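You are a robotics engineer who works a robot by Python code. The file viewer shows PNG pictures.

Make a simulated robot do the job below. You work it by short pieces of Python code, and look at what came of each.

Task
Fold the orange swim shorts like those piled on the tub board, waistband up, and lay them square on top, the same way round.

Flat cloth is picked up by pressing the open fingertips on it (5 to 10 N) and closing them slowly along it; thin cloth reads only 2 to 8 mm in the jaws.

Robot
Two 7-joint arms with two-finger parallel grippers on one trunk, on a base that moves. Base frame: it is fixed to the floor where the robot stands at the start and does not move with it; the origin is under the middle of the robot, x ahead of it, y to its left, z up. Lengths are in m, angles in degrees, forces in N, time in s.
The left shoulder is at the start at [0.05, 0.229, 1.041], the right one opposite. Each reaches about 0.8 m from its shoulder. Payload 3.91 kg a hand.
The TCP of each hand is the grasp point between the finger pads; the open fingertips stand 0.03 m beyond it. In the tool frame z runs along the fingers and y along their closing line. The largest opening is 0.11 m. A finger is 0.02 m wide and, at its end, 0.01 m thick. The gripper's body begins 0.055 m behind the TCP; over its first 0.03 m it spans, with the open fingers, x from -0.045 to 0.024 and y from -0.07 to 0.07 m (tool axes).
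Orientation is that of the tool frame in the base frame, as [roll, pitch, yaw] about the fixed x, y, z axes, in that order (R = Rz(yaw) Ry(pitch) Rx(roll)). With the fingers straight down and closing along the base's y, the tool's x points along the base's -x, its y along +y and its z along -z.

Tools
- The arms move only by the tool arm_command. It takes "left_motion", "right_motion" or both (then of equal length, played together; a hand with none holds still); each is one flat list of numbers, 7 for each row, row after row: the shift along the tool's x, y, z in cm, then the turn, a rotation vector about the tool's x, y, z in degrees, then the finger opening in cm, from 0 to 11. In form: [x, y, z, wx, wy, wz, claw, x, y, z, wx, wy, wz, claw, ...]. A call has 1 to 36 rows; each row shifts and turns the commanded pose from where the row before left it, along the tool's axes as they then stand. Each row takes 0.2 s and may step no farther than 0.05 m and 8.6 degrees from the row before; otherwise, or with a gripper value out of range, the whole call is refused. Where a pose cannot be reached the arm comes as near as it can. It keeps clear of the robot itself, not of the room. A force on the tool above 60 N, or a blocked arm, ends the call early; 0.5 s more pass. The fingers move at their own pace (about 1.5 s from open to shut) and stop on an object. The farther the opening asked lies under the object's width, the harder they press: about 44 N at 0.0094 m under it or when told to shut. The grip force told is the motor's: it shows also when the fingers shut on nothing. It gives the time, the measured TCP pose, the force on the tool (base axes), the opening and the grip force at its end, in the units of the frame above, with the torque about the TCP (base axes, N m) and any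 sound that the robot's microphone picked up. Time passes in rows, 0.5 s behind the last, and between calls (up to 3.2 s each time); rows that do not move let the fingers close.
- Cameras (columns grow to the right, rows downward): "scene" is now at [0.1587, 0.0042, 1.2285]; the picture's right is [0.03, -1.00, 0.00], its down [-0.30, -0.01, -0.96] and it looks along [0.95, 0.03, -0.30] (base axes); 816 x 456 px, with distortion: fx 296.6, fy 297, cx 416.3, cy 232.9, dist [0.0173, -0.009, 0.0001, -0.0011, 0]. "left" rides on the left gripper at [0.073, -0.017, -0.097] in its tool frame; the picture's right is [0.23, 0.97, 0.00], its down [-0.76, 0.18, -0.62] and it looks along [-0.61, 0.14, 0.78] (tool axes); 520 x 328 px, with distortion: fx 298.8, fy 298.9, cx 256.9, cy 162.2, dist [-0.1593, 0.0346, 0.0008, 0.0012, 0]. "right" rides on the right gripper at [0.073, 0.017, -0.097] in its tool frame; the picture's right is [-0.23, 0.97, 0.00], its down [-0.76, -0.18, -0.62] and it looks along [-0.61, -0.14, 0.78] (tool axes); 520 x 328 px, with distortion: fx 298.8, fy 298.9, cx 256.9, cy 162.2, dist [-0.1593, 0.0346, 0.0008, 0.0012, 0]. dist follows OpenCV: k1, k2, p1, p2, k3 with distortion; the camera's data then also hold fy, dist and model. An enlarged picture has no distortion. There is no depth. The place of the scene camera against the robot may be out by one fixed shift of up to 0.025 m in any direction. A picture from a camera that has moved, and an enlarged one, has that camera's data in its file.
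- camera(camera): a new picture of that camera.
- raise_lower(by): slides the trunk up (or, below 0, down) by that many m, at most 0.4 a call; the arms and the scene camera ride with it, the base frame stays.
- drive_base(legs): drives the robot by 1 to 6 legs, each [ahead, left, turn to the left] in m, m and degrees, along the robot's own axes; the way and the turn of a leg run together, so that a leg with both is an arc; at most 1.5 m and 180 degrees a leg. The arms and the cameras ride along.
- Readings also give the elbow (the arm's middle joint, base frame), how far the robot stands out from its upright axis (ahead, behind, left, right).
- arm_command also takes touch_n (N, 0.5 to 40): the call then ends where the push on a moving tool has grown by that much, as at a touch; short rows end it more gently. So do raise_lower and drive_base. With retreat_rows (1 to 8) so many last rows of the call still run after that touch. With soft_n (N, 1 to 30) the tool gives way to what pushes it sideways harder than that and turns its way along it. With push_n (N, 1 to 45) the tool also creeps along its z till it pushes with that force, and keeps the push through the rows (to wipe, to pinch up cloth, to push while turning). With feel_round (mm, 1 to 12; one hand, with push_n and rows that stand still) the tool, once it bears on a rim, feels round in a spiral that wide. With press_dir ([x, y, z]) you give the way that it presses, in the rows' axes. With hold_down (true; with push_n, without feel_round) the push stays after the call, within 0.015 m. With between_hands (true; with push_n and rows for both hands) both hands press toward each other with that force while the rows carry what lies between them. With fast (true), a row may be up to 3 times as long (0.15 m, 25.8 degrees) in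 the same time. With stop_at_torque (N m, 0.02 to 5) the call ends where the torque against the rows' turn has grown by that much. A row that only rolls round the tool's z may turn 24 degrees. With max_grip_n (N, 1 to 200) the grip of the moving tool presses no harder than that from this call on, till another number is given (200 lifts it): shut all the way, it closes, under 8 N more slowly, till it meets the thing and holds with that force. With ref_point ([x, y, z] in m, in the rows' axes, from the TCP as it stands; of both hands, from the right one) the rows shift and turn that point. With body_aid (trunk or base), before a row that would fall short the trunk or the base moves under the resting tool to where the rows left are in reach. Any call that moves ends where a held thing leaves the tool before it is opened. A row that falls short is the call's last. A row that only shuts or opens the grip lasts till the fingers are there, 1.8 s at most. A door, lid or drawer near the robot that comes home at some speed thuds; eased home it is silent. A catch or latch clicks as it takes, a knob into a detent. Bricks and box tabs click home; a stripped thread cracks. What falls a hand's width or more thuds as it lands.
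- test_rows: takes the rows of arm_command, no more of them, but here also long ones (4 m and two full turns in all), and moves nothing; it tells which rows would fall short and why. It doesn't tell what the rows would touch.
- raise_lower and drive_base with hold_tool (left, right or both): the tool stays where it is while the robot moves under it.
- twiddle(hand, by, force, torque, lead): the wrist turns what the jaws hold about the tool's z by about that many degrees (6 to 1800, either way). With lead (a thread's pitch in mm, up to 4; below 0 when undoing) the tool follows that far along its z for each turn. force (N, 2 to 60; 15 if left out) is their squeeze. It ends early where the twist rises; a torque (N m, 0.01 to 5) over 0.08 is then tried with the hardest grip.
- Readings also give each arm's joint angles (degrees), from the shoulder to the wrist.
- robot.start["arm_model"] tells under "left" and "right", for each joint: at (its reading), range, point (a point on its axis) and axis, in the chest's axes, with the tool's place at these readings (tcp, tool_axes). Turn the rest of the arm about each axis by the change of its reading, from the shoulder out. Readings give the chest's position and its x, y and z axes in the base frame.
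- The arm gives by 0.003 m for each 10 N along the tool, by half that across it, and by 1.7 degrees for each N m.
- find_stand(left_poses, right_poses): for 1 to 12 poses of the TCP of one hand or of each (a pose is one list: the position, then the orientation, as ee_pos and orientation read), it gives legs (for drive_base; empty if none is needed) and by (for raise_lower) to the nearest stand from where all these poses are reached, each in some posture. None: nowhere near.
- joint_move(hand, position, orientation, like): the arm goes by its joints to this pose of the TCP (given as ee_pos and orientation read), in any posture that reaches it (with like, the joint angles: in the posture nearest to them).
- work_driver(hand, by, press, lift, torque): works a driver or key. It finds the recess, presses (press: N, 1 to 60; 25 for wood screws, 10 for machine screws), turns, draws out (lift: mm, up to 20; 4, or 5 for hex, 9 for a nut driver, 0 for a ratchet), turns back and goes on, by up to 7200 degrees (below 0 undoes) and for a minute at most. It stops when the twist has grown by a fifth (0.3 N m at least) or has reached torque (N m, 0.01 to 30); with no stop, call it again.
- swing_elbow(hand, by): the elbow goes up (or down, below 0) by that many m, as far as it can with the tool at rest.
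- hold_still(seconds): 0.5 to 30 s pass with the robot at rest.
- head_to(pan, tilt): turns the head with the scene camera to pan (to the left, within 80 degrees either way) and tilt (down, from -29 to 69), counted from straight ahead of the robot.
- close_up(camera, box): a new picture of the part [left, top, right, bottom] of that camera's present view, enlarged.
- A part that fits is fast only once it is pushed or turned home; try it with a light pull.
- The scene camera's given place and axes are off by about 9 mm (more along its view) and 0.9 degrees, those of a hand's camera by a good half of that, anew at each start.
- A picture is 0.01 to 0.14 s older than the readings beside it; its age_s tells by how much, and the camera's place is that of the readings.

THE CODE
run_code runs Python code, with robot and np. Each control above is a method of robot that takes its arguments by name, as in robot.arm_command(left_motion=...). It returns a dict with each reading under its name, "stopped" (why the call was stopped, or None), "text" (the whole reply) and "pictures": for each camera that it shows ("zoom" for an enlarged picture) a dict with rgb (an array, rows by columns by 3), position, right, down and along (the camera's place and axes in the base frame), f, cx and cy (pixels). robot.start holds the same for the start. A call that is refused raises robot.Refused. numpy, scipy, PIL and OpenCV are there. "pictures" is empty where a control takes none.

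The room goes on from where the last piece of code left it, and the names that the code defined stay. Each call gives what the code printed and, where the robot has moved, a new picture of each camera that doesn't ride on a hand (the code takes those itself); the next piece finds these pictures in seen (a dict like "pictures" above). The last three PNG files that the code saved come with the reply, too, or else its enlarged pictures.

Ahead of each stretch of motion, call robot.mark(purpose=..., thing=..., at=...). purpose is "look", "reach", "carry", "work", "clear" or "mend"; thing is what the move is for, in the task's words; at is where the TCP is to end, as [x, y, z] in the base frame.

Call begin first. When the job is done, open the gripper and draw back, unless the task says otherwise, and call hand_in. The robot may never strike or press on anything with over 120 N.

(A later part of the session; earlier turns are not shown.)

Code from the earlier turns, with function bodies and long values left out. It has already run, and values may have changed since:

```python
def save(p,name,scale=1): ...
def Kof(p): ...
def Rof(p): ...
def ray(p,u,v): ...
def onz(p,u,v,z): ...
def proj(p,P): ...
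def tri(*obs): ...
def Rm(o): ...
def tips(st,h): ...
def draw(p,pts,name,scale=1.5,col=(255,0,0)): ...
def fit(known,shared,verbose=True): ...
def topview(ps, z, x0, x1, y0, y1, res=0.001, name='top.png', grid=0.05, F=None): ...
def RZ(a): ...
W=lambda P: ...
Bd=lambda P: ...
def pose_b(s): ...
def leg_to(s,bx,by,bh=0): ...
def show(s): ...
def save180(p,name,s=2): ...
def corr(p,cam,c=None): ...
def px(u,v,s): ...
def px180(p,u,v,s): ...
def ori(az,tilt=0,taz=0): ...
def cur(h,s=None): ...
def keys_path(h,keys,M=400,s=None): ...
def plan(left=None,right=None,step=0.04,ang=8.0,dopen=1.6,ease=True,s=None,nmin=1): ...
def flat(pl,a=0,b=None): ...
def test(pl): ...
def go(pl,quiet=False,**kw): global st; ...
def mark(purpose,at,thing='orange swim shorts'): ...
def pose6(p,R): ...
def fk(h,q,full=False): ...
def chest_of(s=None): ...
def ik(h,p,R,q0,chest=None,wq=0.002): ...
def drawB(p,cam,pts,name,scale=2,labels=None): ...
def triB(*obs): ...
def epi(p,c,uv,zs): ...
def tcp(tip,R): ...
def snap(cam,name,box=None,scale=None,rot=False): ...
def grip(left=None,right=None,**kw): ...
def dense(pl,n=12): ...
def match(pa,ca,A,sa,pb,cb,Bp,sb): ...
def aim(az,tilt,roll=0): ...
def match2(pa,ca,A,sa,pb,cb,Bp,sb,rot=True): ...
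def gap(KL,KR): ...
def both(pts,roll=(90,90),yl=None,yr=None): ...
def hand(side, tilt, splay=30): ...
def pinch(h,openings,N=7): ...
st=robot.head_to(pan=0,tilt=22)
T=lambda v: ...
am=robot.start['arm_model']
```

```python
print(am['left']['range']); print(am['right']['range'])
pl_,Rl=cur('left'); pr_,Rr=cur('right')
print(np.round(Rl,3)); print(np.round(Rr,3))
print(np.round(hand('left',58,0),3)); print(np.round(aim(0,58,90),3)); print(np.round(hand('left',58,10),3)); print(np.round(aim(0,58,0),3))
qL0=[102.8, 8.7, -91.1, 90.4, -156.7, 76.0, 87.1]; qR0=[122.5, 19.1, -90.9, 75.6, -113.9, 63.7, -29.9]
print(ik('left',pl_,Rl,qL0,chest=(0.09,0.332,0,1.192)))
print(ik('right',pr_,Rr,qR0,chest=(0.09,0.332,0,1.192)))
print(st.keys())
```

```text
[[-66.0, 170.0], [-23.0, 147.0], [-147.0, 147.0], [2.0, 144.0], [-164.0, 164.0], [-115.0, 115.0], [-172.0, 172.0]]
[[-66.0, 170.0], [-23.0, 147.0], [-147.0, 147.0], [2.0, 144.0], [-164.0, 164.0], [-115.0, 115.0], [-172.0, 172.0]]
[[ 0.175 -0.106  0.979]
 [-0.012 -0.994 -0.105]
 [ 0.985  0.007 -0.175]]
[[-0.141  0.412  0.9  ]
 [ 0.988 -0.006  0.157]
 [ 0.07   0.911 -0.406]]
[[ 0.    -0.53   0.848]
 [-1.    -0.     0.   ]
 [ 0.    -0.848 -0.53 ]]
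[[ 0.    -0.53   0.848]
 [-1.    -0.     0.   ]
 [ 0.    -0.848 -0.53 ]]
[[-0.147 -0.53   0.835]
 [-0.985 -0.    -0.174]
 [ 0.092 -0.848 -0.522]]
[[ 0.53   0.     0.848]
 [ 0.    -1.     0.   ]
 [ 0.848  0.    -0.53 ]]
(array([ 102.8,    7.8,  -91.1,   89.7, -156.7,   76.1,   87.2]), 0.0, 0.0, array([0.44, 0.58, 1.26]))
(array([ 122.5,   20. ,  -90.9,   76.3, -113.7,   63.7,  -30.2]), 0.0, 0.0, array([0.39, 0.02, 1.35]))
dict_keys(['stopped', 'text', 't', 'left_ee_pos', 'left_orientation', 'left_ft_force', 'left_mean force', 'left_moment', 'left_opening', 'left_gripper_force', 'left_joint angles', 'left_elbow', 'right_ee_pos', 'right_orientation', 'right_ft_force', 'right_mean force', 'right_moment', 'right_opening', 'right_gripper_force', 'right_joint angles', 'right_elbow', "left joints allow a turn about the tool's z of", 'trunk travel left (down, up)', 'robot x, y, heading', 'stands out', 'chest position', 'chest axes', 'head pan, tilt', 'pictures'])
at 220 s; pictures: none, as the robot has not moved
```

```python
from scipy.spatial.transform import Rotation as Rot
def Rx_(a): return Rot.from_euler('x',a,degrees=True).as_matrix()
SEP=0.148; DU=0.011
def pair(x,yR,z,tilt,sR=18,sL=5,sep=SEP,du=DU,yaw=0):
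    # x,yR,z : right TCP
    Y=Rot.from_euler('z',yaw,degrees=True).as_matrix()
    RR=Y@aim(0,tilt,0)@Rx_(sR); RL=Y@hand('left',tilt,sL)
    u=Y@aim(0,tilt,0)[:,2]
    pR=np.array([x,yR,z]); pL=pR+Y@np.array([0,sep,0])+du*u
    return (pL,RL),(pR,RR)
def chk(P,chest,qL,qR):
    a=ik('left',*P[0],qL,chest=chest); b=ik('right',*P[1],qR,chest=chest)
    return a,b
P=pair(0.72,0.26,1.30,62)
a,b=chk(P,(0.09,0.332,0,1.192),np.array(qL0)+[0,0,0,0,0,0,60],np.array(qR0)+[0,0,0,0,0,0,60])
print(a,b,sep='\n')
qL1,qR1=a[0],b[0]
for bx in (0.09,0.16,0.228):
  for cz in (0.9,1.0,1.1,1.19):
    out=[]
    for (x,z,t) in [(0.76,1.27,62),(0.96,1.06,62),(0.96,1.06,50),(0.86,0.90,55),(0.72,0.82,58),(0.72,0.82,50)]:
        a,b=chk(pair(x,-0.25,z,t),(bx,-0.17,0,cz),qL1,qR1)
        out.append('%s%s L5 %4.0f L7 %4.0f'%('ok' if a[1]<0.002 and a[2]<1 else '--','ok' if b[1]<0.002 and b[2]<1 else '--',a[0][4],a[0][6]))
    print(bx,cz,' | '.join(out))
```

```text
(array([ 121.7,   23.7, -100.9,   82.9, -114.9,   60.8,  -23. ]), 0.0, 0.0, array([0.39, 0.67, 1.34]))
(array([ 112. ,   30.2,  -86.2,   86.2, -113.8,   56.8,   55.8]), 0.0, 0.0, array([ 0.4 , -0.04,  1.3 ]))
0.09 0.9 ---- L5 -100 L7  -74 | ---- L5 -104 L7  -73 | ---- L5  -94 L7  -75 | okok L5 -105 L7  -55 | okok L5 -136 L7   -4 | okok L5 -122 L7  -13
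0.09 1.0 okok L5 -100 L7  -60 | ---- L5  -99 L7  -71 | ---- L5  -91 L7  -74 | okok L5 -112 L7  -42 | okok L5 -151 L7    4 | okok L5 -136 L7   -4
0.09 1.1 okok L5 -107 L7  -39 | ---- L5 -100 L7  -67 | ---- L5  -94 L7  -72 | okok L5 -118 L7  -37 | ok-- L5 -161 L7   23 | okok L5 -150 L7    2
0.09 1.19 okok L5 -117 L7  -25 | ---- L5 -105 L7  -61 | ---- L5 -102 L7  -70 | --ok L5 -114 L7  -50 | ---- L5 -161 L7   43 | okok L5 -160 L7    7
0.16 0.9 --ok L5  -96 L7  -73 | ---- L5 -103 L7  -72 | ---- L5  -93 L7  -74 | okok L5 -114 L7  -29 | okok L5 -139 L7    4 | okok L5 -126 L7   -2
0.16 1.0 okok L5 -100 L7  -43 | ---- L5 -102 L7  -70 | ---- L5  -97 L7  -73 | okok L5 -126 L7  -18 | okok L5 -155 L7   11 | okok L5 -142 L7    5
0.16 1.1 okok L5 -108 L7  -27 | okok L5 -106 L7  -63 | ---- L5 -100 L7  -71 | okok L5 -140 L7   -8 | ok-- L5 -161 L7   48 | okok L5 -156 L7   11
0.16 1.19 okok L5 -119 L7  -15 | okok L5 -110 L7  -56 | ---- L5 -103 L7  -69 | okok L5 -151 L7   -2 | ---- L5 -161 L7   46 | ok-- L5 -161 L7   45
0.228 0.9 okok L5  -95 L7  -52 | okok L5 -104 L7  -56 | ---- L5  -97 L7  -73 | okok L5 -119 L7  -16 | okok L5 -140 L7   11 | okok L5 -128 L7    7
0.228 1.0 okok L5  -99 L7  -34 | okok L5 -113 L7  -36 | okok L5 -101 L7  -54 | okok L5 -134 L7   -6 | ok-- L5 -158 L7   17 | okok L5 -146 L7   13
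0.228 1.1 okok L5 -108 L7  -19 | okok L5 -126 L7  -21 | okok L5 -108 L7  -41 | okok L5 -148 L7    2 | ---- L5 -161 L7   52 | ok-- L5 -161 L7   19
0.228 1.19 okok L5 -119 L7   -7 | okok L5 -140 L7  -11 | okok L5 -115 L7  -32 | okok L5 -160 L7    8 | ---- L5 -161 L7   50 | ---- L5 -161 L7   49
at 220 s; pictures: none, as the robot has not moved
```

```python
from scipy.spatial.transform import Slerp
def slerp(Ra,Rb,s): return Slerp([0,1],Rot.from_matrix([Ra,Rb]))([s]).as_matrix()[0]
def pair_path(P0,P1,n=8,lift=0.0):
    (a0,A0),(b0,B0)=P0; (a1,A1),(b1,B1)=P1
    m0=(a0+b0)/2; m1=(a1+b1)/2
    d0=A0.T@(b0-a0); d1=A1.T@(b1-a1); Q0=A0.T@B0; Q1=A1.T@B1
    KL=[];KR=[]
    for s in np.linspace(0,1,n+1)[1:]:
        A=slerp(A0,A1,s); s2=min(1,s*1.5); d=A@(d0+(d1-d0)*s2); Q=slerp(Q0,Q1,s)
        m=m0+(m1-m0)*s+np.array([0,0,lift*np.sin(np.pi*s)])
        KL.append((m-d/2,A,None)); KR.append((m+d/2,A@Q,None))
    return KL,KR
P0=(cur('left'),cur('right'))
P1=pair(0.63,0.252,1.33,62)
KL,KR=pair_path(P0,P1)
for l,r in zip(KL,KR): print(np.round(l[0],3),np.round(r[0],3),round(np.linalg.norm(l[0]-r[0]),3))
pl=plan(left=KL,right=KR,step=0.025,ang=6)
print({k:len(v)//7 for k,v in flat(pl).items()})
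print(np.round(np.array(flat(pl)['left_motion']).reshape(-1,7),2)[:3])
print(robot.test_rows(**flat(pl))['text'])
```

```text
[0.68  0.29  1.238] [0.711 0.275 1.373] 0.14
[0.672 0.312 1.243] [0.702 0.266 1.374] 0.142
[0.665 0.332 1.252] [0.692 0.258 1.372] 0.144
[0.659 0.351 1.263] [0.681 0.251 1.367] 0.146
[0.654 0.368 1.277] [0.668 0.247 1.359] 0.148
[0.649 0.382 1.292] [0.656 0.245 1.35 ] 0.148
[0.644 0.392 1.308] [0.643 0.247 1.34 ] 0.148
[0.64  0.4   1.325] [0.63  0.252 1.33 ] 0.148
{'left_motion': 17, 'right_motion': 17}
[[-0.01 -0.5  -0.3  -0.41 -0.46  2.71  0.  ]
 [-0.02 -1.   -0.6  -0.82 -0.91  5.43  0.  ]
 [-0.07 -1.   -0.6  -0.82 -0.91  5.43  0.  ]]
every row is in reach
at 220 s; pictures: scene
```

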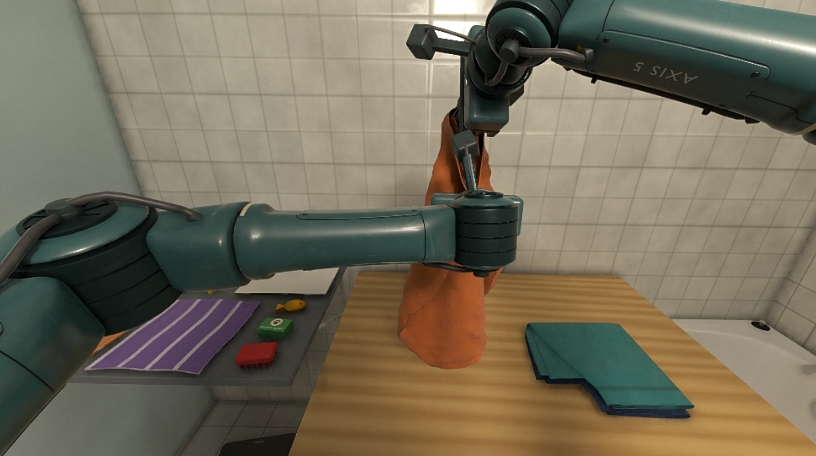

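```python
mark('work',P1[1][0])
st=go(pl)
pS=snap('scene','s.png',scale=1.5)
pL=snap('left','l.png',scale=2)
pR=snap('right','r.png',scale=2)
```

```text
left p [0.638 0.399 1.324] z [ 0.88 -0.09 -0.47] y [-0.47  0.01 -0.88] F [-2.1, -4.1, -1.0] open 0.0053 grip 43.9 q [132.7, 28.9, -101.3, 99.9, -109.3, 68.3, -15.1] elb [0.35 0.69 1.38]
right p [0.63  0.254 1.331] z [ 0.84  0.31 -0.44] y [ 0.27 -0.95 -0.15] F [3.1, 3.5, 0.0] open 0.0032 grip 44.2 q [113.5, 35.9, -76.7, 103.1, -114.1, 70.3, 62.9] elb [ 0.38 -0.07  1.3 ]
t 224.3 base [0.09  0.332 0.1  ] chest z 1.1914 stopped None
["left joints allow a turn about the tool's z of: [160.0, -230.0]", "right joints allow a turn about the tool's z of: [150.0, -240.0]"]
at 226 s; pictures: scene, s.png, l.png, r.png
```

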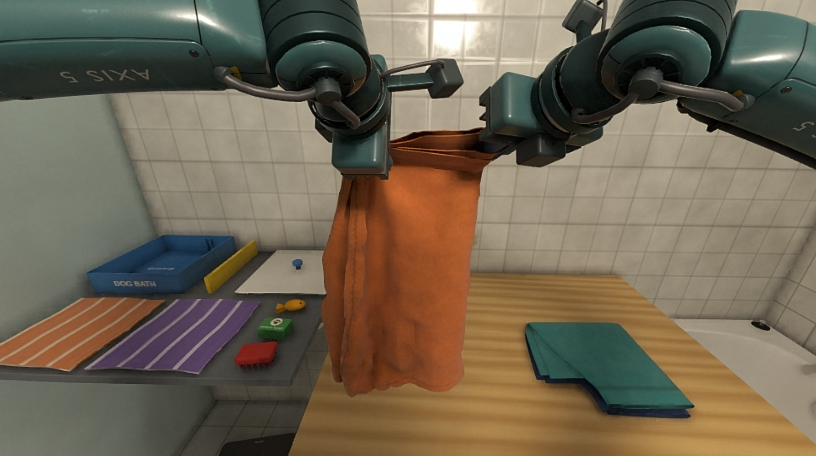

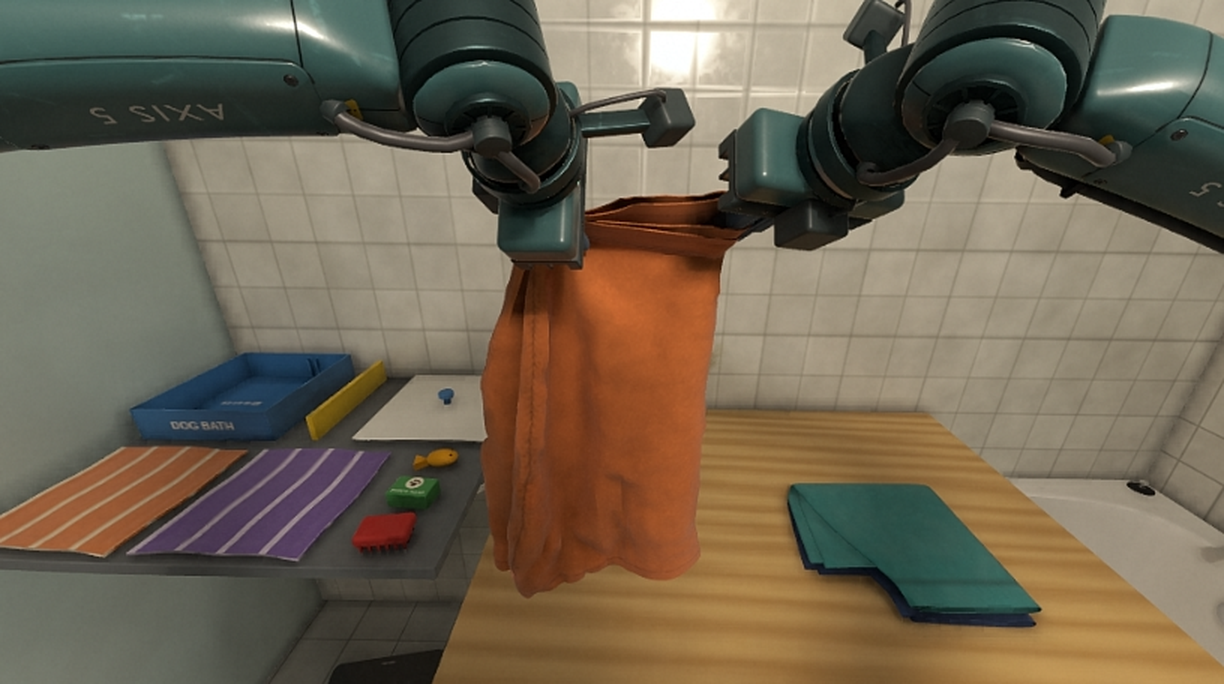

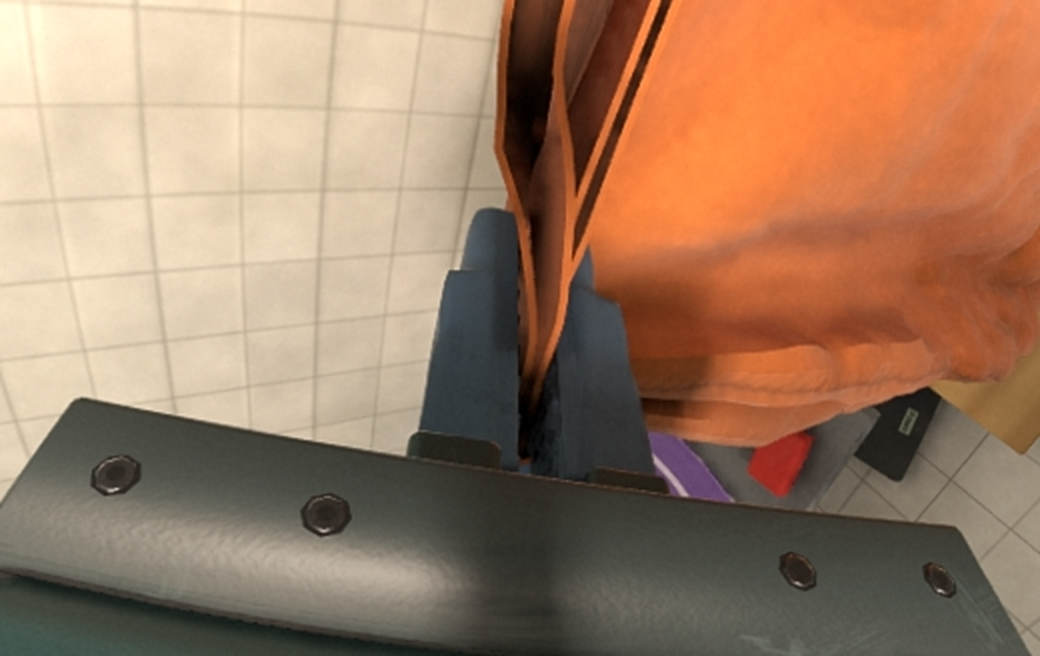

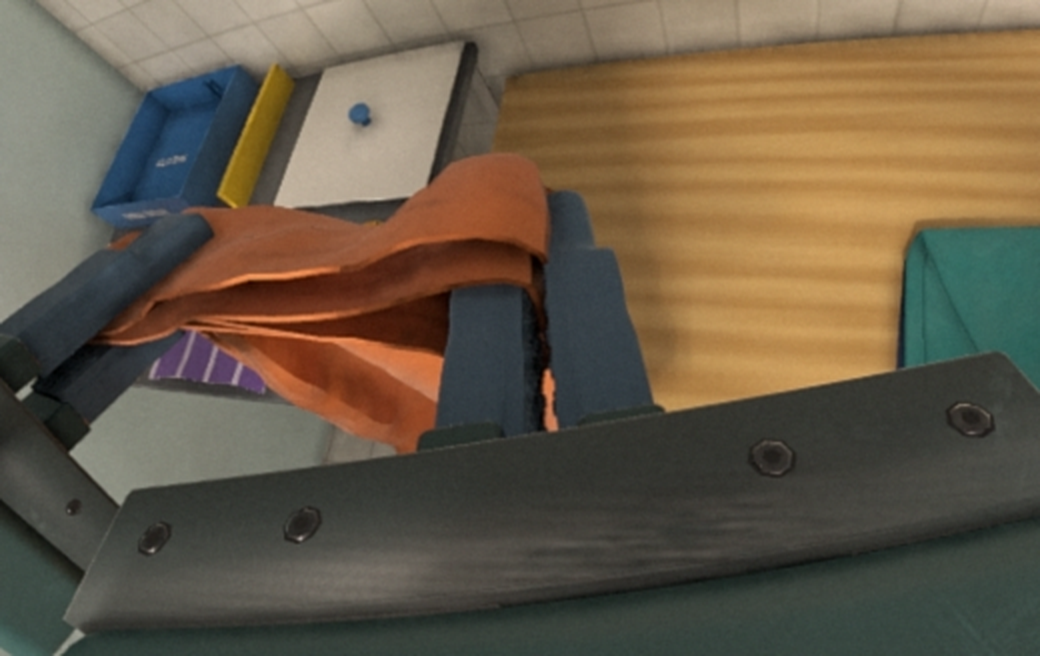

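```python
z1=snap('scene','s.png',box=[270,130,560,420])
z2=snap('left','l.png',box=[300,60,520,240])
```

```text
at 227 s; pictures: s.png, l.png
```

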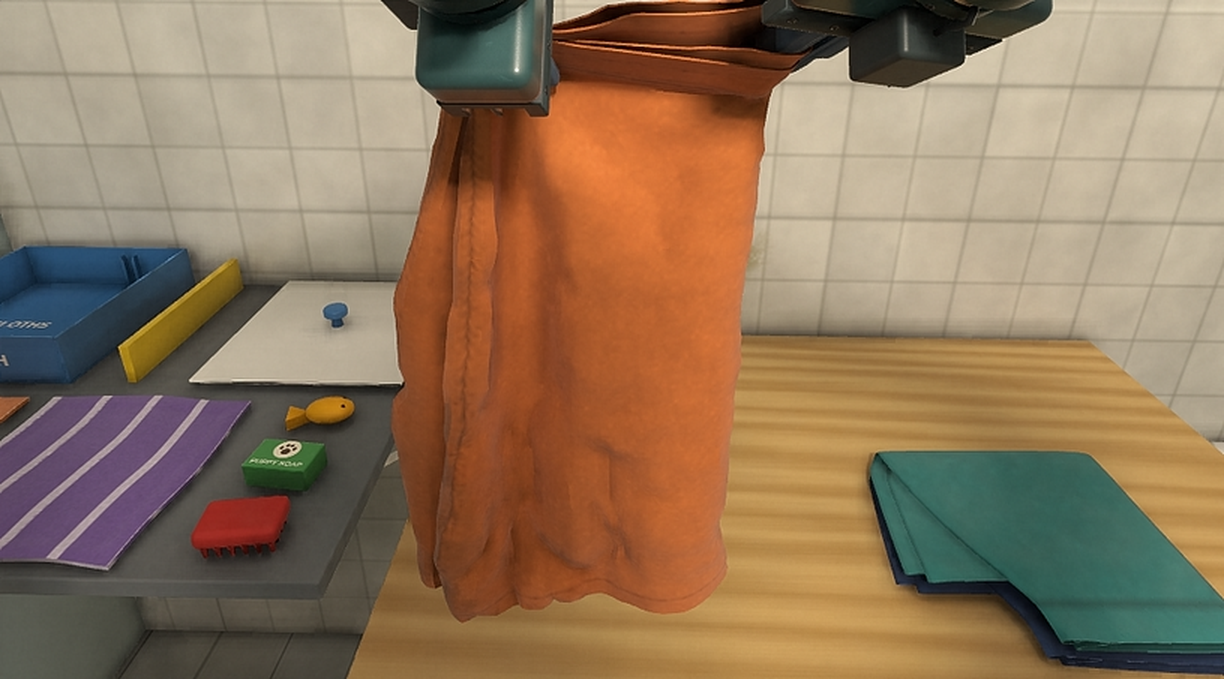

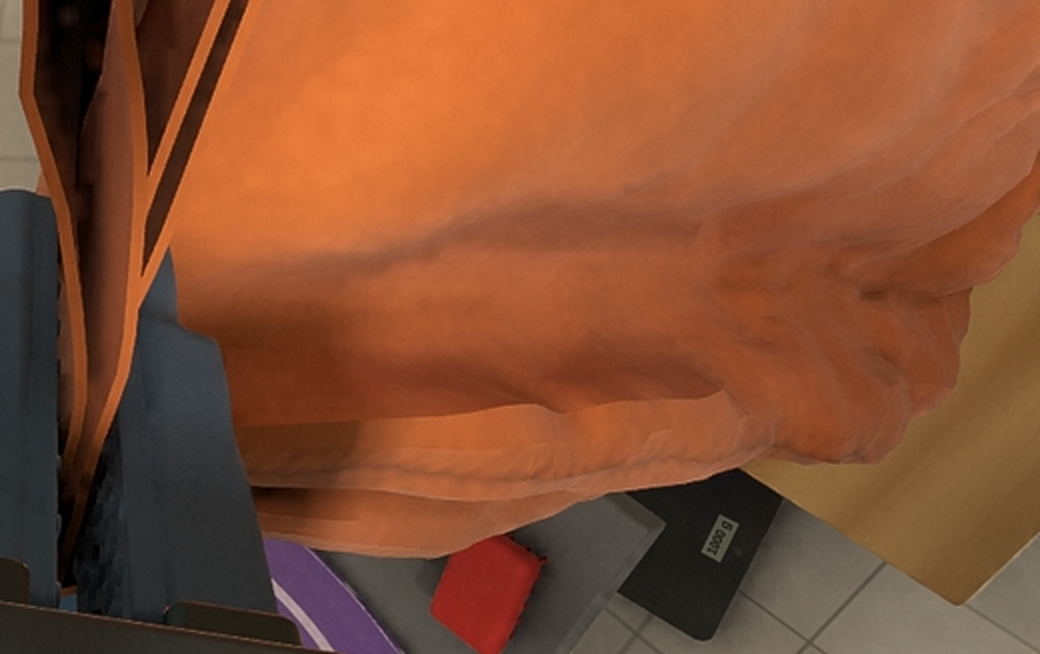

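```python
import inspect
cS=corr(pS,'scene'); print(Bd(np.array(cS['position'])))
def onx(c,uv,x):
    o=Bd(np.array(c['position'])); d=Bd(np.array(c['position'])+ray(c,*uv))-o
    return o+d*(x-o[0])/d[0]
try:
    for nm,uv in [('hemL B',(528,597)),('hem mid',(610,567)),('hemR',(660,580)),('hemR2',(698,560)),('A hemL',(500,572)),('A left',(483,385)),('fold top',(722,270)),('fold mid',(705,420))]:
        print(nm,[np.round(onx(cS,px(uv[0],uv[1],1.5),x),3) for x in (0.63,0.67,0.71)])
except Exception as e:
    print('err',e)
topview([cS],0.785,0.6,1.1,-0.35,0.15,res=0.0006,F=W,name='top.png')
```

```text
[0.2506 0.3455 1.37  ]
hemL B [array([[0.63 , 0.725, 1.749],
       [1.175, 0.557, 1.157]]), array([[0.67 , 0.765, 1.789],
       [1.273, 0.579, 1.135]]), array([[0.71 , 0.805, 1.829],
       [1.37 , 0.601, 1.112]])]
hem mid [array([[0.63 , 0.725, 1.749],
       [1.256, 0.386, 1.163]]), array([[0.67 , 0.765, 1.789],
       [1.362, 0.39 , 1.141]]), array([[0.71 , 0.805, 1.829],
       [1.468, 0.395, 1.12 ]])]
hemR [array([[0.63 , 0.725, 1.749],
       [1.23 , 0.276, 1.16 ]]), array([[0.67 , 0.765, 1.789],
       [1.333, 0.269, 1.137]]), array([[0.71 , 0.805, 1.829],
       [1.436, 0.262, 1.115]])]
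hemR2 [array([[0.63 , 0.725, 1.749],
       [1.264, 0.192, 1.168]]), array([[0.67 , 0.765, 1.789],
       [1.371, 0.176, 1.147]]), array([[0.71 , 0.805, 1.829],
       [1.478, 0.16 , 1.125]])]
A hemL [array([[0.63 , 0.725, 1.749],
       [1.211, 0.619, 1.167]]), array([[0.67 , 0.765, 1.789],
       [1.313, 0.648, 1.146]]), array([[0.71 , 0.805, 1.829],
       [1.414, 0.677, 1.125]])]
A left [array([[0.63 , 0.725, 1.749],
       [1.529, 0.691, 1.25 ]]), array([[0.67 , 0.765, 1.789],
       [1.664, 0.727, 1.237]]), array([[0.71 , 0.805, 1.829],
       [1.799, 0.764, 1.225]])]
fold top [array([[0.63 , 0.725, 1.749],
       [1.702, 0.132, 1.313]]), array([[0.67 , 0.765, 1.789],
       [1.856, 0.11 , 1.307]]), array([[0.71 , 0.805, 1.829],
       [2.009, 0.087, 1.301]])]
fold mid [array([[0.63 , 0.725, 1.749],
       [1.528, 0.166, 1.228]]), array([[0.67 , 0.765, 1.789],
       [1.663, 0.147, 1.213]]), array([[0.71 , 0.805, 1.829],
       [1.797, 0.128, 1.198]])]
at 227 s; pictures: top.png
```

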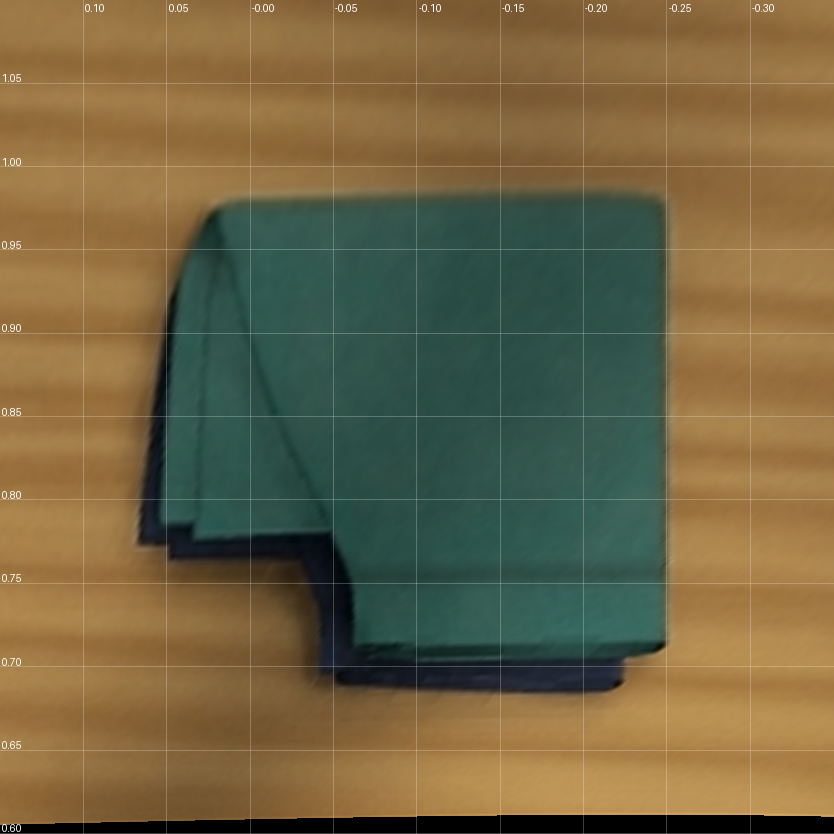

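```python
def onx(c,uv,x):
    o,d=ray(c,*uv); o2=Bd(o); d2=Bd(o+d)-o2
    return o2+d2*(x-o2[0])/d2[0]
for nm,uv in [('hemL B',(528,597)),('hem mid',(610,567)),('hemR',(660,580)),('hemR2',(698,560)),('A hemL',(500,572)),('A left',(483,385)),('fold top',(722,270)),('fold mid',(705,420))]:
    print(nm,[np.round(onx(cS,px(uv[0],uv[1],1.5),x),3) for x in (0.63,0.67,0.71)])
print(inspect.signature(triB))
# B hem's lowest left corner seen by scene and left cameras
for name,uvS,uvL in [('ridge end',(518,545),(932,388)),]:
    print(name,triB(('scene',pS,px(*uvS,1.5)),('left',pL,px(*uvL,2))))
```

```text
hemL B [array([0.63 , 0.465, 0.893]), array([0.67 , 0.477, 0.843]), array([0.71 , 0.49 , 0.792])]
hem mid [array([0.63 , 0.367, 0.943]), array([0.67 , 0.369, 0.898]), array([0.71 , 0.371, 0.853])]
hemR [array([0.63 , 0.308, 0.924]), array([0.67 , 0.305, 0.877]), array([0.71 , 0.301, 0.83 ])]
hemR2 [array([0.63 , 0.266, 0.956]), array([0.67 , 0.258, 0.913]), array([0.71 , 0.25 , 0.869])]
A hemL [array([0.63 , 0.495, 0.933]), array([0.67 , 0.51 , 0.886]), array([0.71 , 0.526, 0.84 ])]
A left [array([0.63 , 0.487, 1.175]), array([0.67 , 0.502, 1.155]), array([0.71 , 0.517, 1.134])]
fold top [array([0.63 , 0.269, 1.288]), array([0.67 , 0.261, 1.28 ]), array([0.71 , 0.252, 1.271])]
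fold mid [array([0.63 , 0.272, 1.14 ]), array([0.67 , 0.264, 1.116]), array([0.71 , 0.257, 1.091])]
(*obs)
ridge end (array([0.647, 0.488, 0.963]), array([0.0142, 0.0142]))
at 227 s; pictures: none, as the robot has not moved
```

```python
qL1=np.array(st['left_joint angles']); qR1=np.array(st['right_joint angles'])
ph1=[(0.70,-0.195,1.28,62),(0.75,-0.235,1.225,62),(0.80,-0.25,1.18,62),(0.93,-0.25,1.06,62),(0.97,-0.25,1.03,62)]
ph2=[(0.95,-0.25,1.04,62),(0.88,-0.25,0.97,60),(0.80,-0.25,0.89,58),(0.72,-0.25,0.82,58),(0.66,-0.25,0.83,58)]
def scan(path,chest,qL,qR):
    out=[]
    for (x,y,z,t) in path:
        a,b=chk(pair(x,y,z,t,sep=0.143),chest,qL,qR); qL,qR=a[0],b[0]
        out.append('%s%s(%4.0f,%4.0f)'%('ok' if a[1]<0.002 and a[2]<1 else '--','ok' if b[1]<0.002 and b[2]<1 else '--',a[0][4],b[0][4]))
    return ' '.join(out)
for bx in (0.2,0.228):
  for by in (-0.125,-0.172):
    print(bx,by,'ph1',scan(ph1,(bx,by,0,1.19),qL1,qR1))
    for cz in (0.88,0.94,1.0):
        print('    ph2',cz,scan(ph2,(bx,by,0,cz),qL1,qR1))
print(st['stands out'])
```

```text
0.2 -0.125 ph1 okok(-115,-120) okok(-124,-126) okok(-130,-130) okok(-135,-132) okok(-126,-119)
    ph2 0.88 --ok( -99,-103) okok(-113,-114) okok(-124,-124) okok(-135,-137) okok(-132,-136)
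    ph2 0.94 okok(-103,-106) okok(-120,-119) okok(-132,-132) okok(-144,-148) okok(-143,-149)
    ph2 1.0 okok(-110,-110) okok(-127,-125) okok(-140,-140) okok(-153,-159) okok(-152,-161)
0.2 -0.172 ph1 okok(-115,-122) okok(-125,-129) okok(-132,-133) okok(-138,-136) okok(-130,-125)
    ph2 0.88 okok( -98,-104) okok(-115,-117) okok(-126,-127) okok(-137,-140) okok(-135,-139)
    ph2 0.94 okok(-104,-108) okok(-120,-122) okok(-133,-135) okok(-146,-150) okok(-146,-152)
    ph2 1.0 okok(-110,-113) okok(-128,-129) okok(-142,-144) okok(-156,-161) ok--(-156,-161)
0.228 -0.125 ph1 okok(-114,-118) okok(-124,-126) okok(-130,-132) okok(-139,-138) okok(-136,-132)
    ph2 0.88 okok(-102,-105) okok(-114,-114) okok(-124,-124) okok(-134,-137) ok--(-130,-135)
    ph2 0.94 okok(-107,-109) okok(-120,-120) okok(-132,-133) okok(-143,-150) ok--(-141,-150)
    ph2 1.0 okok(-114,-113) okok(-128,-127) okok(-140,-142) okok(-152,-161) ok--(-151,-161)
0.228 -0.172 ph1 okok(-114,-121) okok(-125,-129) okok(-132,-135) okok(-142,-142) okok(-139,-137)
    ph2 0.88 okok(-102,-107) okok(-114,-117) okok(-124,-127) okok(-136,-140) okok(-132,-139)
    ph2 0.94 okok(-108,-111) okok(-121,-123) okok(-133,-136) okok(-146,-152) okok(-144,-153)
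    ph2 1.0 okok(-114,-117) okok(-129,-131) okok(-143,-146) ok--(-156,-161) ok--(-156,-161)
[0.58, 0.3, 0.42, 0.46]
at 227 s; pictures: none, as the robot has not moved
```

```python
mark('carry',(0.75,-0.21,1.33))
st=robot.drive_base(legs=[leg_to(st,0.21,-0.135,0)])
show(st)
st=robot.head_to(pan=0,tilt=40)
show(st)
pS=snap('scene','s.png',scale=1.5)
```

```text
left p [ 0.754 -0.06   1.321] z [ 0.87 -0.1  -0.48] y [-0.48  0.01 -0.88] F [-0.8, -1.6, -0.6] open 0.0053 grip 43.7 q [132.4, 28.9, -101.1, 99.9, -108.8, 68.1, -15.4] elb [0.47 0.23 1.38]
right p [ 0.747 -0.204  1.334] z [ 0.84  0.31 -0.44] y [ 0.27 -0.95 -0.16] F [1.9, 1.3, -0.6] open 0.0032 grip 44.4 q [113.7, 35.7, -76.4, 102.7, -114.1, 70.5, 63.2] elb [ 0.49 -0.52  1.3 ]
t 236.1 base [ 0.201 -0.126  0.2  ] chest z 1.1913 stopped stopped in leg 1: the robot was blocked (the scanner: something stands in the base's way); the commanded pose is now the measured one
['stops so far: 1', "stopped in leg 1: the robot was blocked (the scanner: something stands in the base's way); the commanded pose is now the measured one"]
left p [ 0.755 -0.06   1.322] z [ 0.87 -0.1  -0.48] y [-0.48  0.   -0.88] F [-0.9, -1.1, -0.7] open 0.0053 grip 44.7 q [132.4, 28.9, -101.1, 99.8, -109.1, 68.2, -15.1] elb [0.47 0.23 1.38]
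right p [ 0.747 -0.203  1.333] z [ 0.84  0.31 -0.44] y [ 0.27 -0.95 -0.15] F [1.8, 0.8, -0.3] open 0.0032 grip 44.3 q [113.6, 35.6, -76.5, 102.7, -114.1, 70.5, 62.9] elb [ 0.49 -0.52  1.3 ]
t 237.5 base [ 0.201 -0.126  0.2  ] chest z 1.1913 stopped None
['stops so far: 1']
at 238 s; pictures: scene, s.png
```

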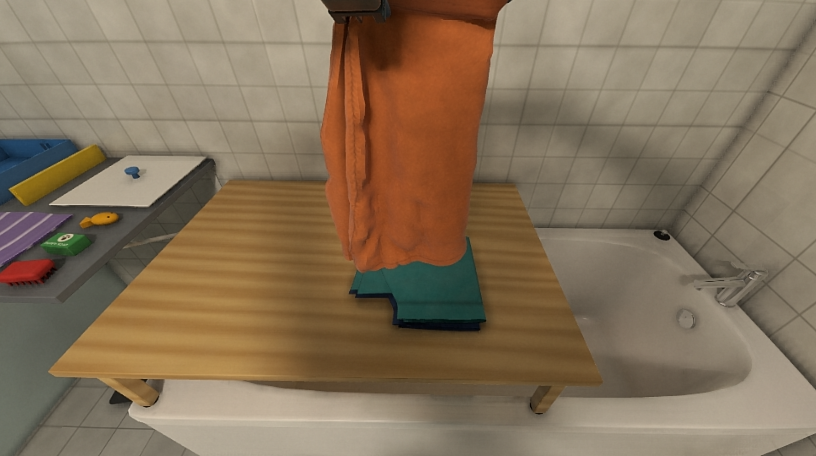

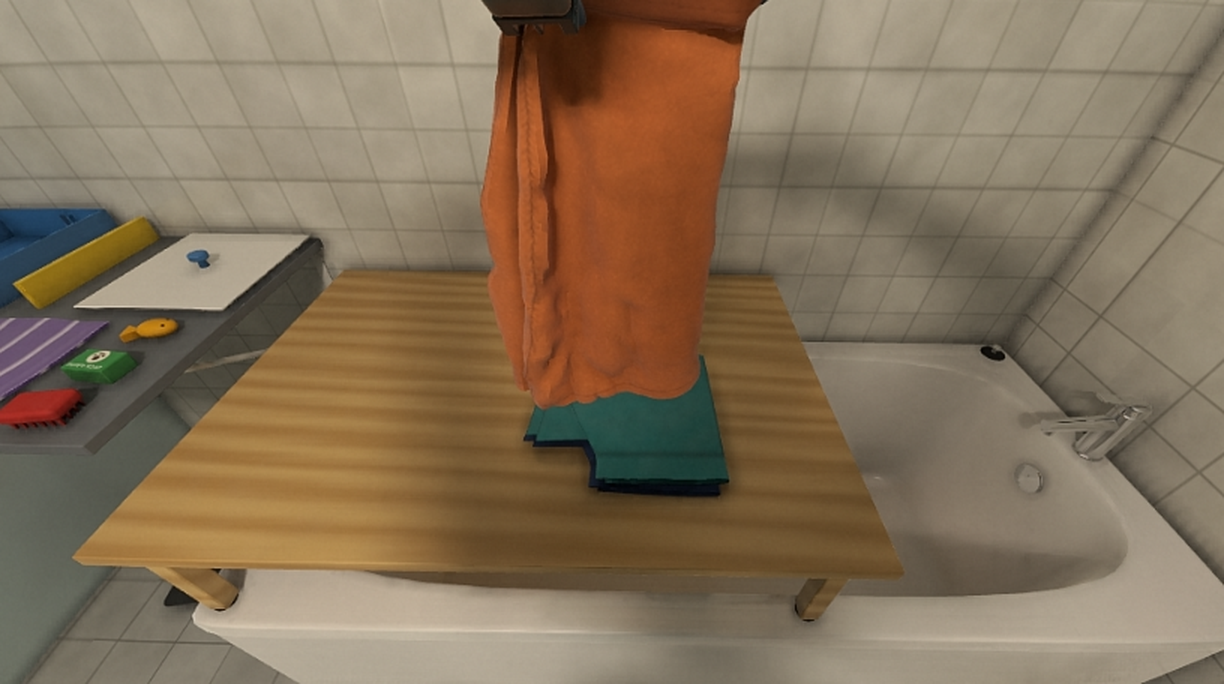

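```python
print(st['text'])
z1=snap('scene','s.png',box=[290,20,450,300])
pL=snap('left','l.png',scale=2)
pR=snap('right','r.png',scale=2)
```

```text
t: 237.5
left_ee_pos: [0.6943, -0.3021, 1.3217]
left_orientation: [-118.5, -2.5, -114.0]
left_ft_force: [-0.9, -1.1, -0.7]
left_moment: [-0.05, 0.19, -0.04]
left_opening: 0.0053
left_gripper_force: 44.7
left_joint angles: [132.4, 28.9, -101.1, 99.8, -109.1, 68.2, -15.1]
left_elbow: [0.515, 0.0668, 1.378]
right_ee_pos: [0.6398, -0.4355, 1.3333]
right_orientation: [-161.2, -62.3, -19.7]
right_ft_force: [1.8, 0.8, -0.3]
right_moment: [-0.01, 0.14, 0.15]
right_opening: 0.0032
right_gripper_force: 44.3
right_joint angles: [113.6, 35.6, -76.5, 102.7, -114.1, 70.5, 62.9]
right_elbow: [0.2971, -0.6566, 1.301]
trunk travel left (down, up): [-0.411, 0.092]
robot x, y, heading: [0.1494, -0.1848, -18.8]
stands out: [0.58, 0.3, 0.42, 0.46]
chest position: [0.1518, -0.1903, 1.1913]
chest axes: [[0.9455, -0.3257, -0.0002], [0.3257, 0.9455, 0.0], [0.0002, 0.0, 1.0]]
head pan, tilt: [0.1, 40.0]
stops so far: 1
at 238 s; pictures: s.png, l.png, r.png
```

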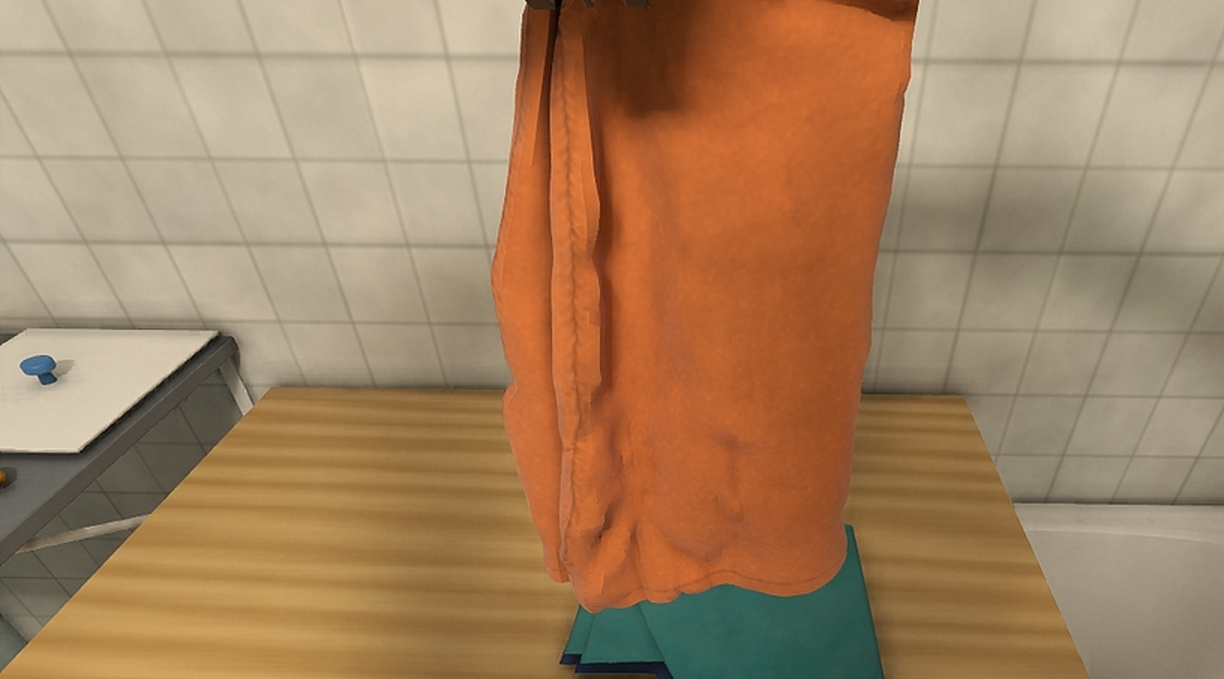

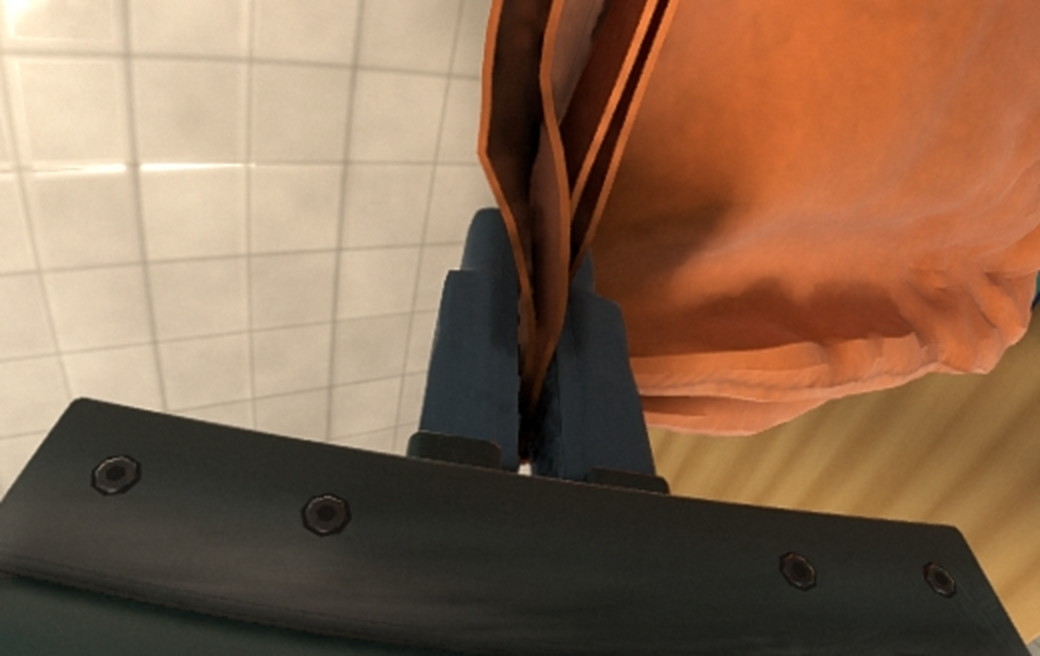

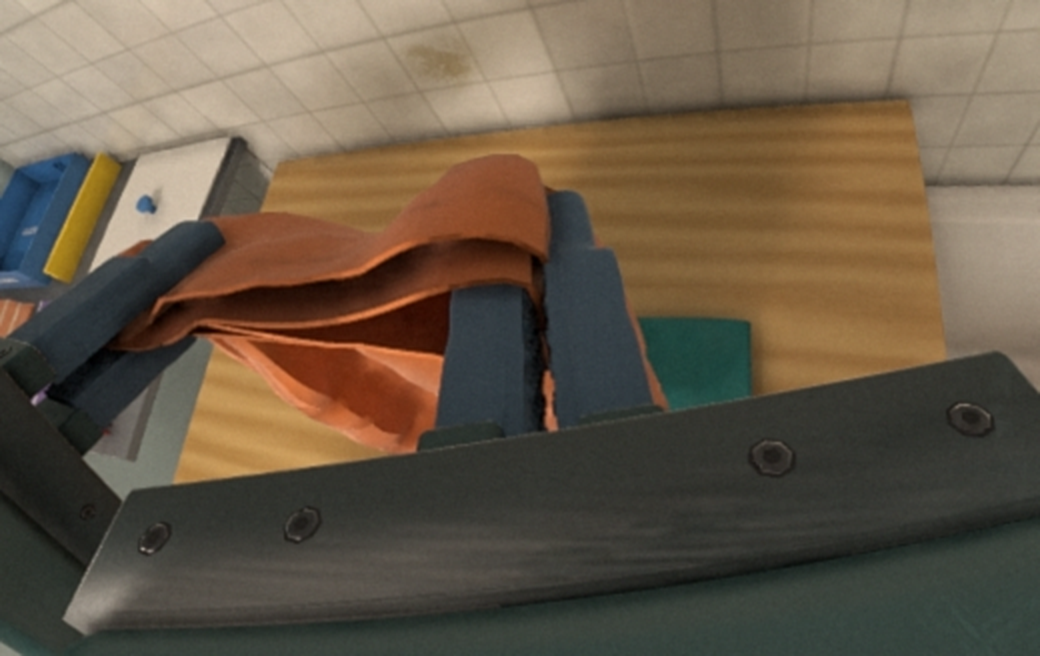

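```python
def pairs(path,**kw):
    KL=[];KR=[]
    for (x,y,z,t) in path:
        a,b=pair(x,y,z,t,**kw); KL.append((a[0],a[1],None)); KR.append((b[0],b[1],None))
    return KL,KR
SEP2=0.145
path=[(0.715,-0.203,1.29,62),(0.712,-0.207,1.262,62),(0.755,-0.232,1.225,62),(0.805,-0.25,1.185,62),(0.85,-0.252,1.143,62)]
KL,KR=pairs(path,sep=SEP2)
pl=plan(left=KL,right=KR,step=0.014,ang=6)
print({k:len(v)//7 for k,v in flat(pl).items()})
t=robot.test_rows(**flat(pl))['text']; print(t)
if 'every row' in t:
    mark('work',KR[-1][0])
    st=go(pl)
    pS=snap('scene','s.png',scale=1.5)
    z1=snap('scene','z.png',box=[320,150,520,340])
    topview([corr(pS,'scene')],0.79,0.6,1.1,-0.35,0.15,res=0.0006,F=W,name='top.png')
```

```text
{'left_motion': 21, 'right_motion': 21}
every row is in reach
left p [ 0.859 -0.107  1.138] z [ 0.88 -0.09 -0.47] y [-0.47  0.   -0.88] F [-0.7, -1.9, -0.6] open 0.0053 grip 43.9 q [110.3, 15.5, -112.0, 85.1, -133.9, 55.1, 0.1] elb [0.54 0.16 1.29]
right p [ 0.849 -0.251  1.142] z [ 0.84  0.31 -0.44] y [ 0.27 -0.95 -0.14] F [1.9, 1.9, 0.0] open 0.0032 grip 44.0 q [92.2, 40.5, -86.7, 96.0, -134.2, 46.0, 62.7] elb [ 0.5  -0.55  1.2 ]
t 242.2 base [ 0.201 -0.126  0.2  ] chest z 1.1915 stopped None
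["left joints allow a turn about the tool's z of: [190.0, -210.0]", "right joints allow a turn about the tool's z of: [160.0, -290.0]", 'stops so far: 1']
at 243 s; pictures: scene, s.png, z.png, top.png
```

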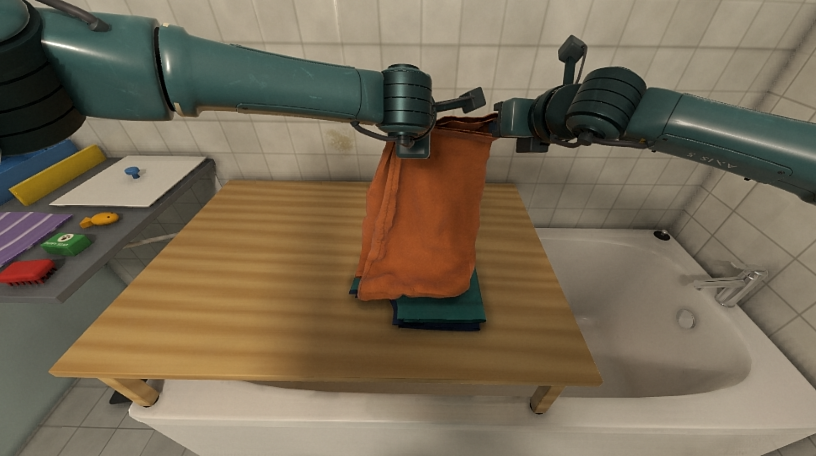

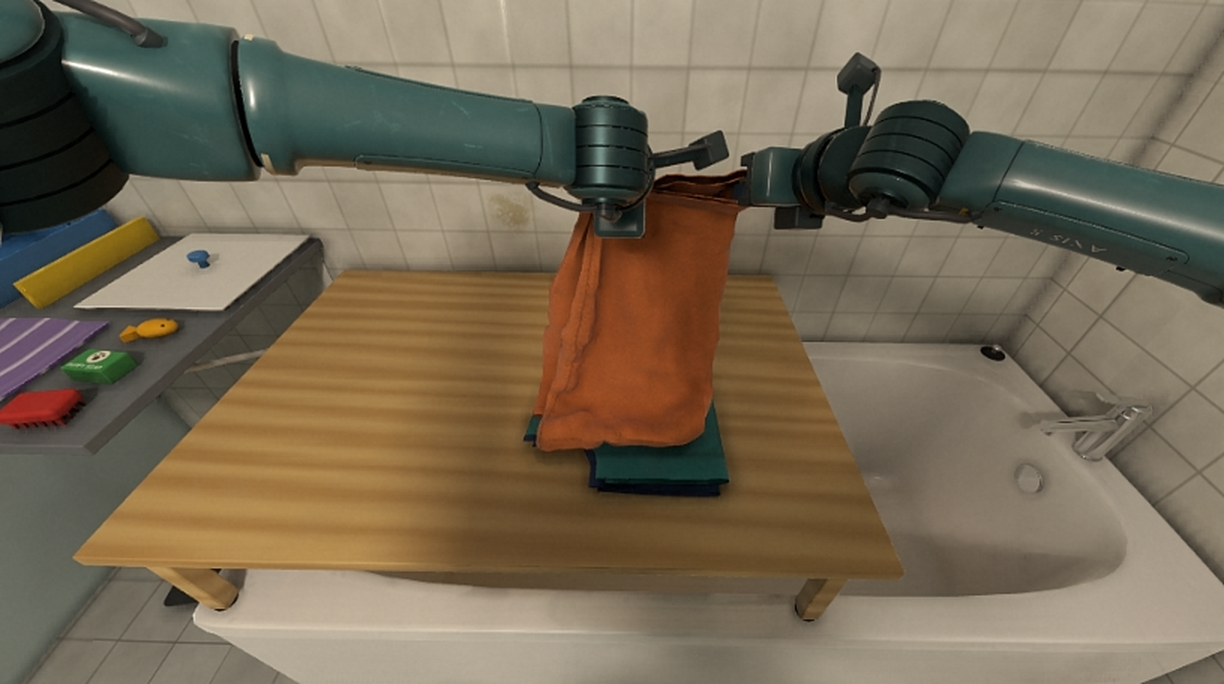

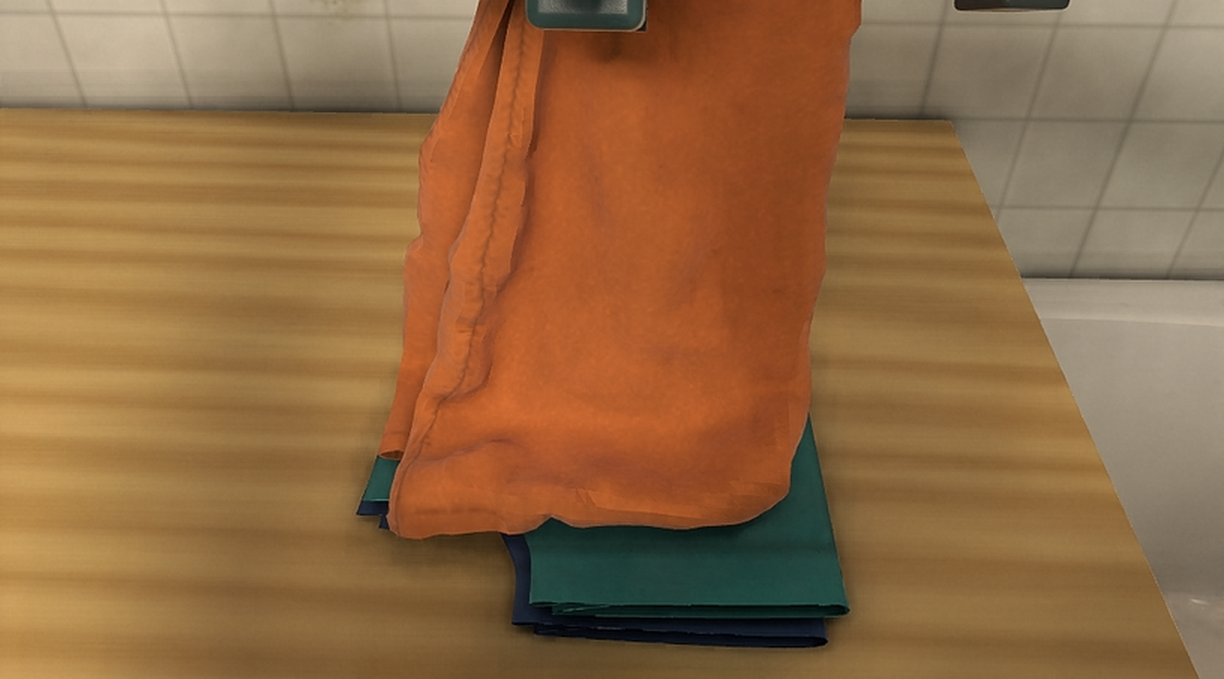

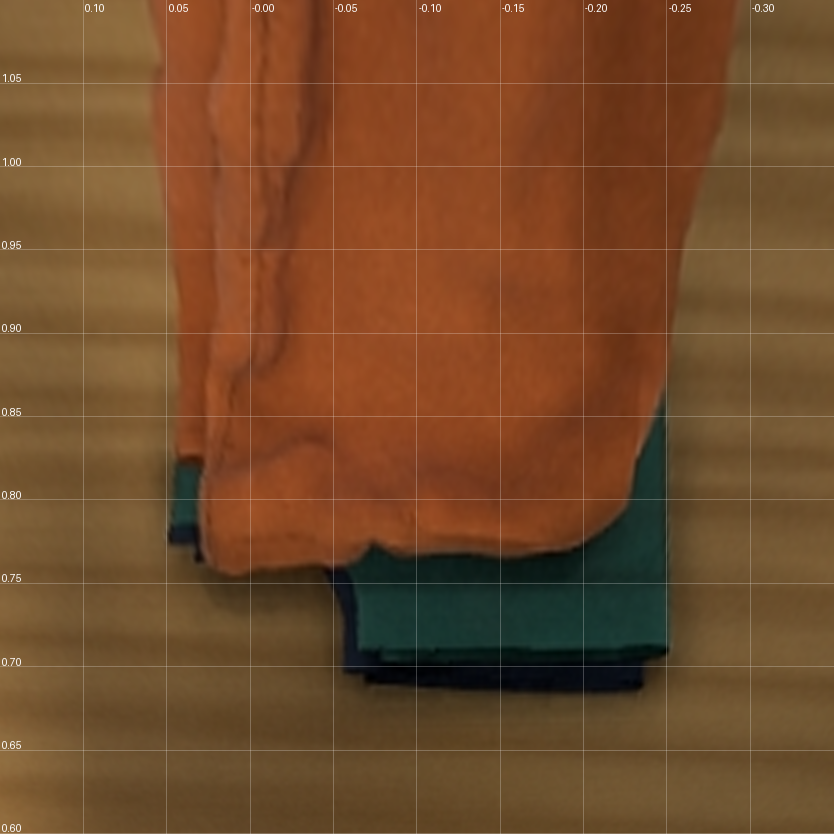

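```python
pL=snap('left','l.png',scale=2)
pR=snap('right','r.png',scale=2)
zS=snap('scene','z.png',box=[340,235,490,320])
```

```text
at 243 s; pictures: l.png, r.png, z.png
```

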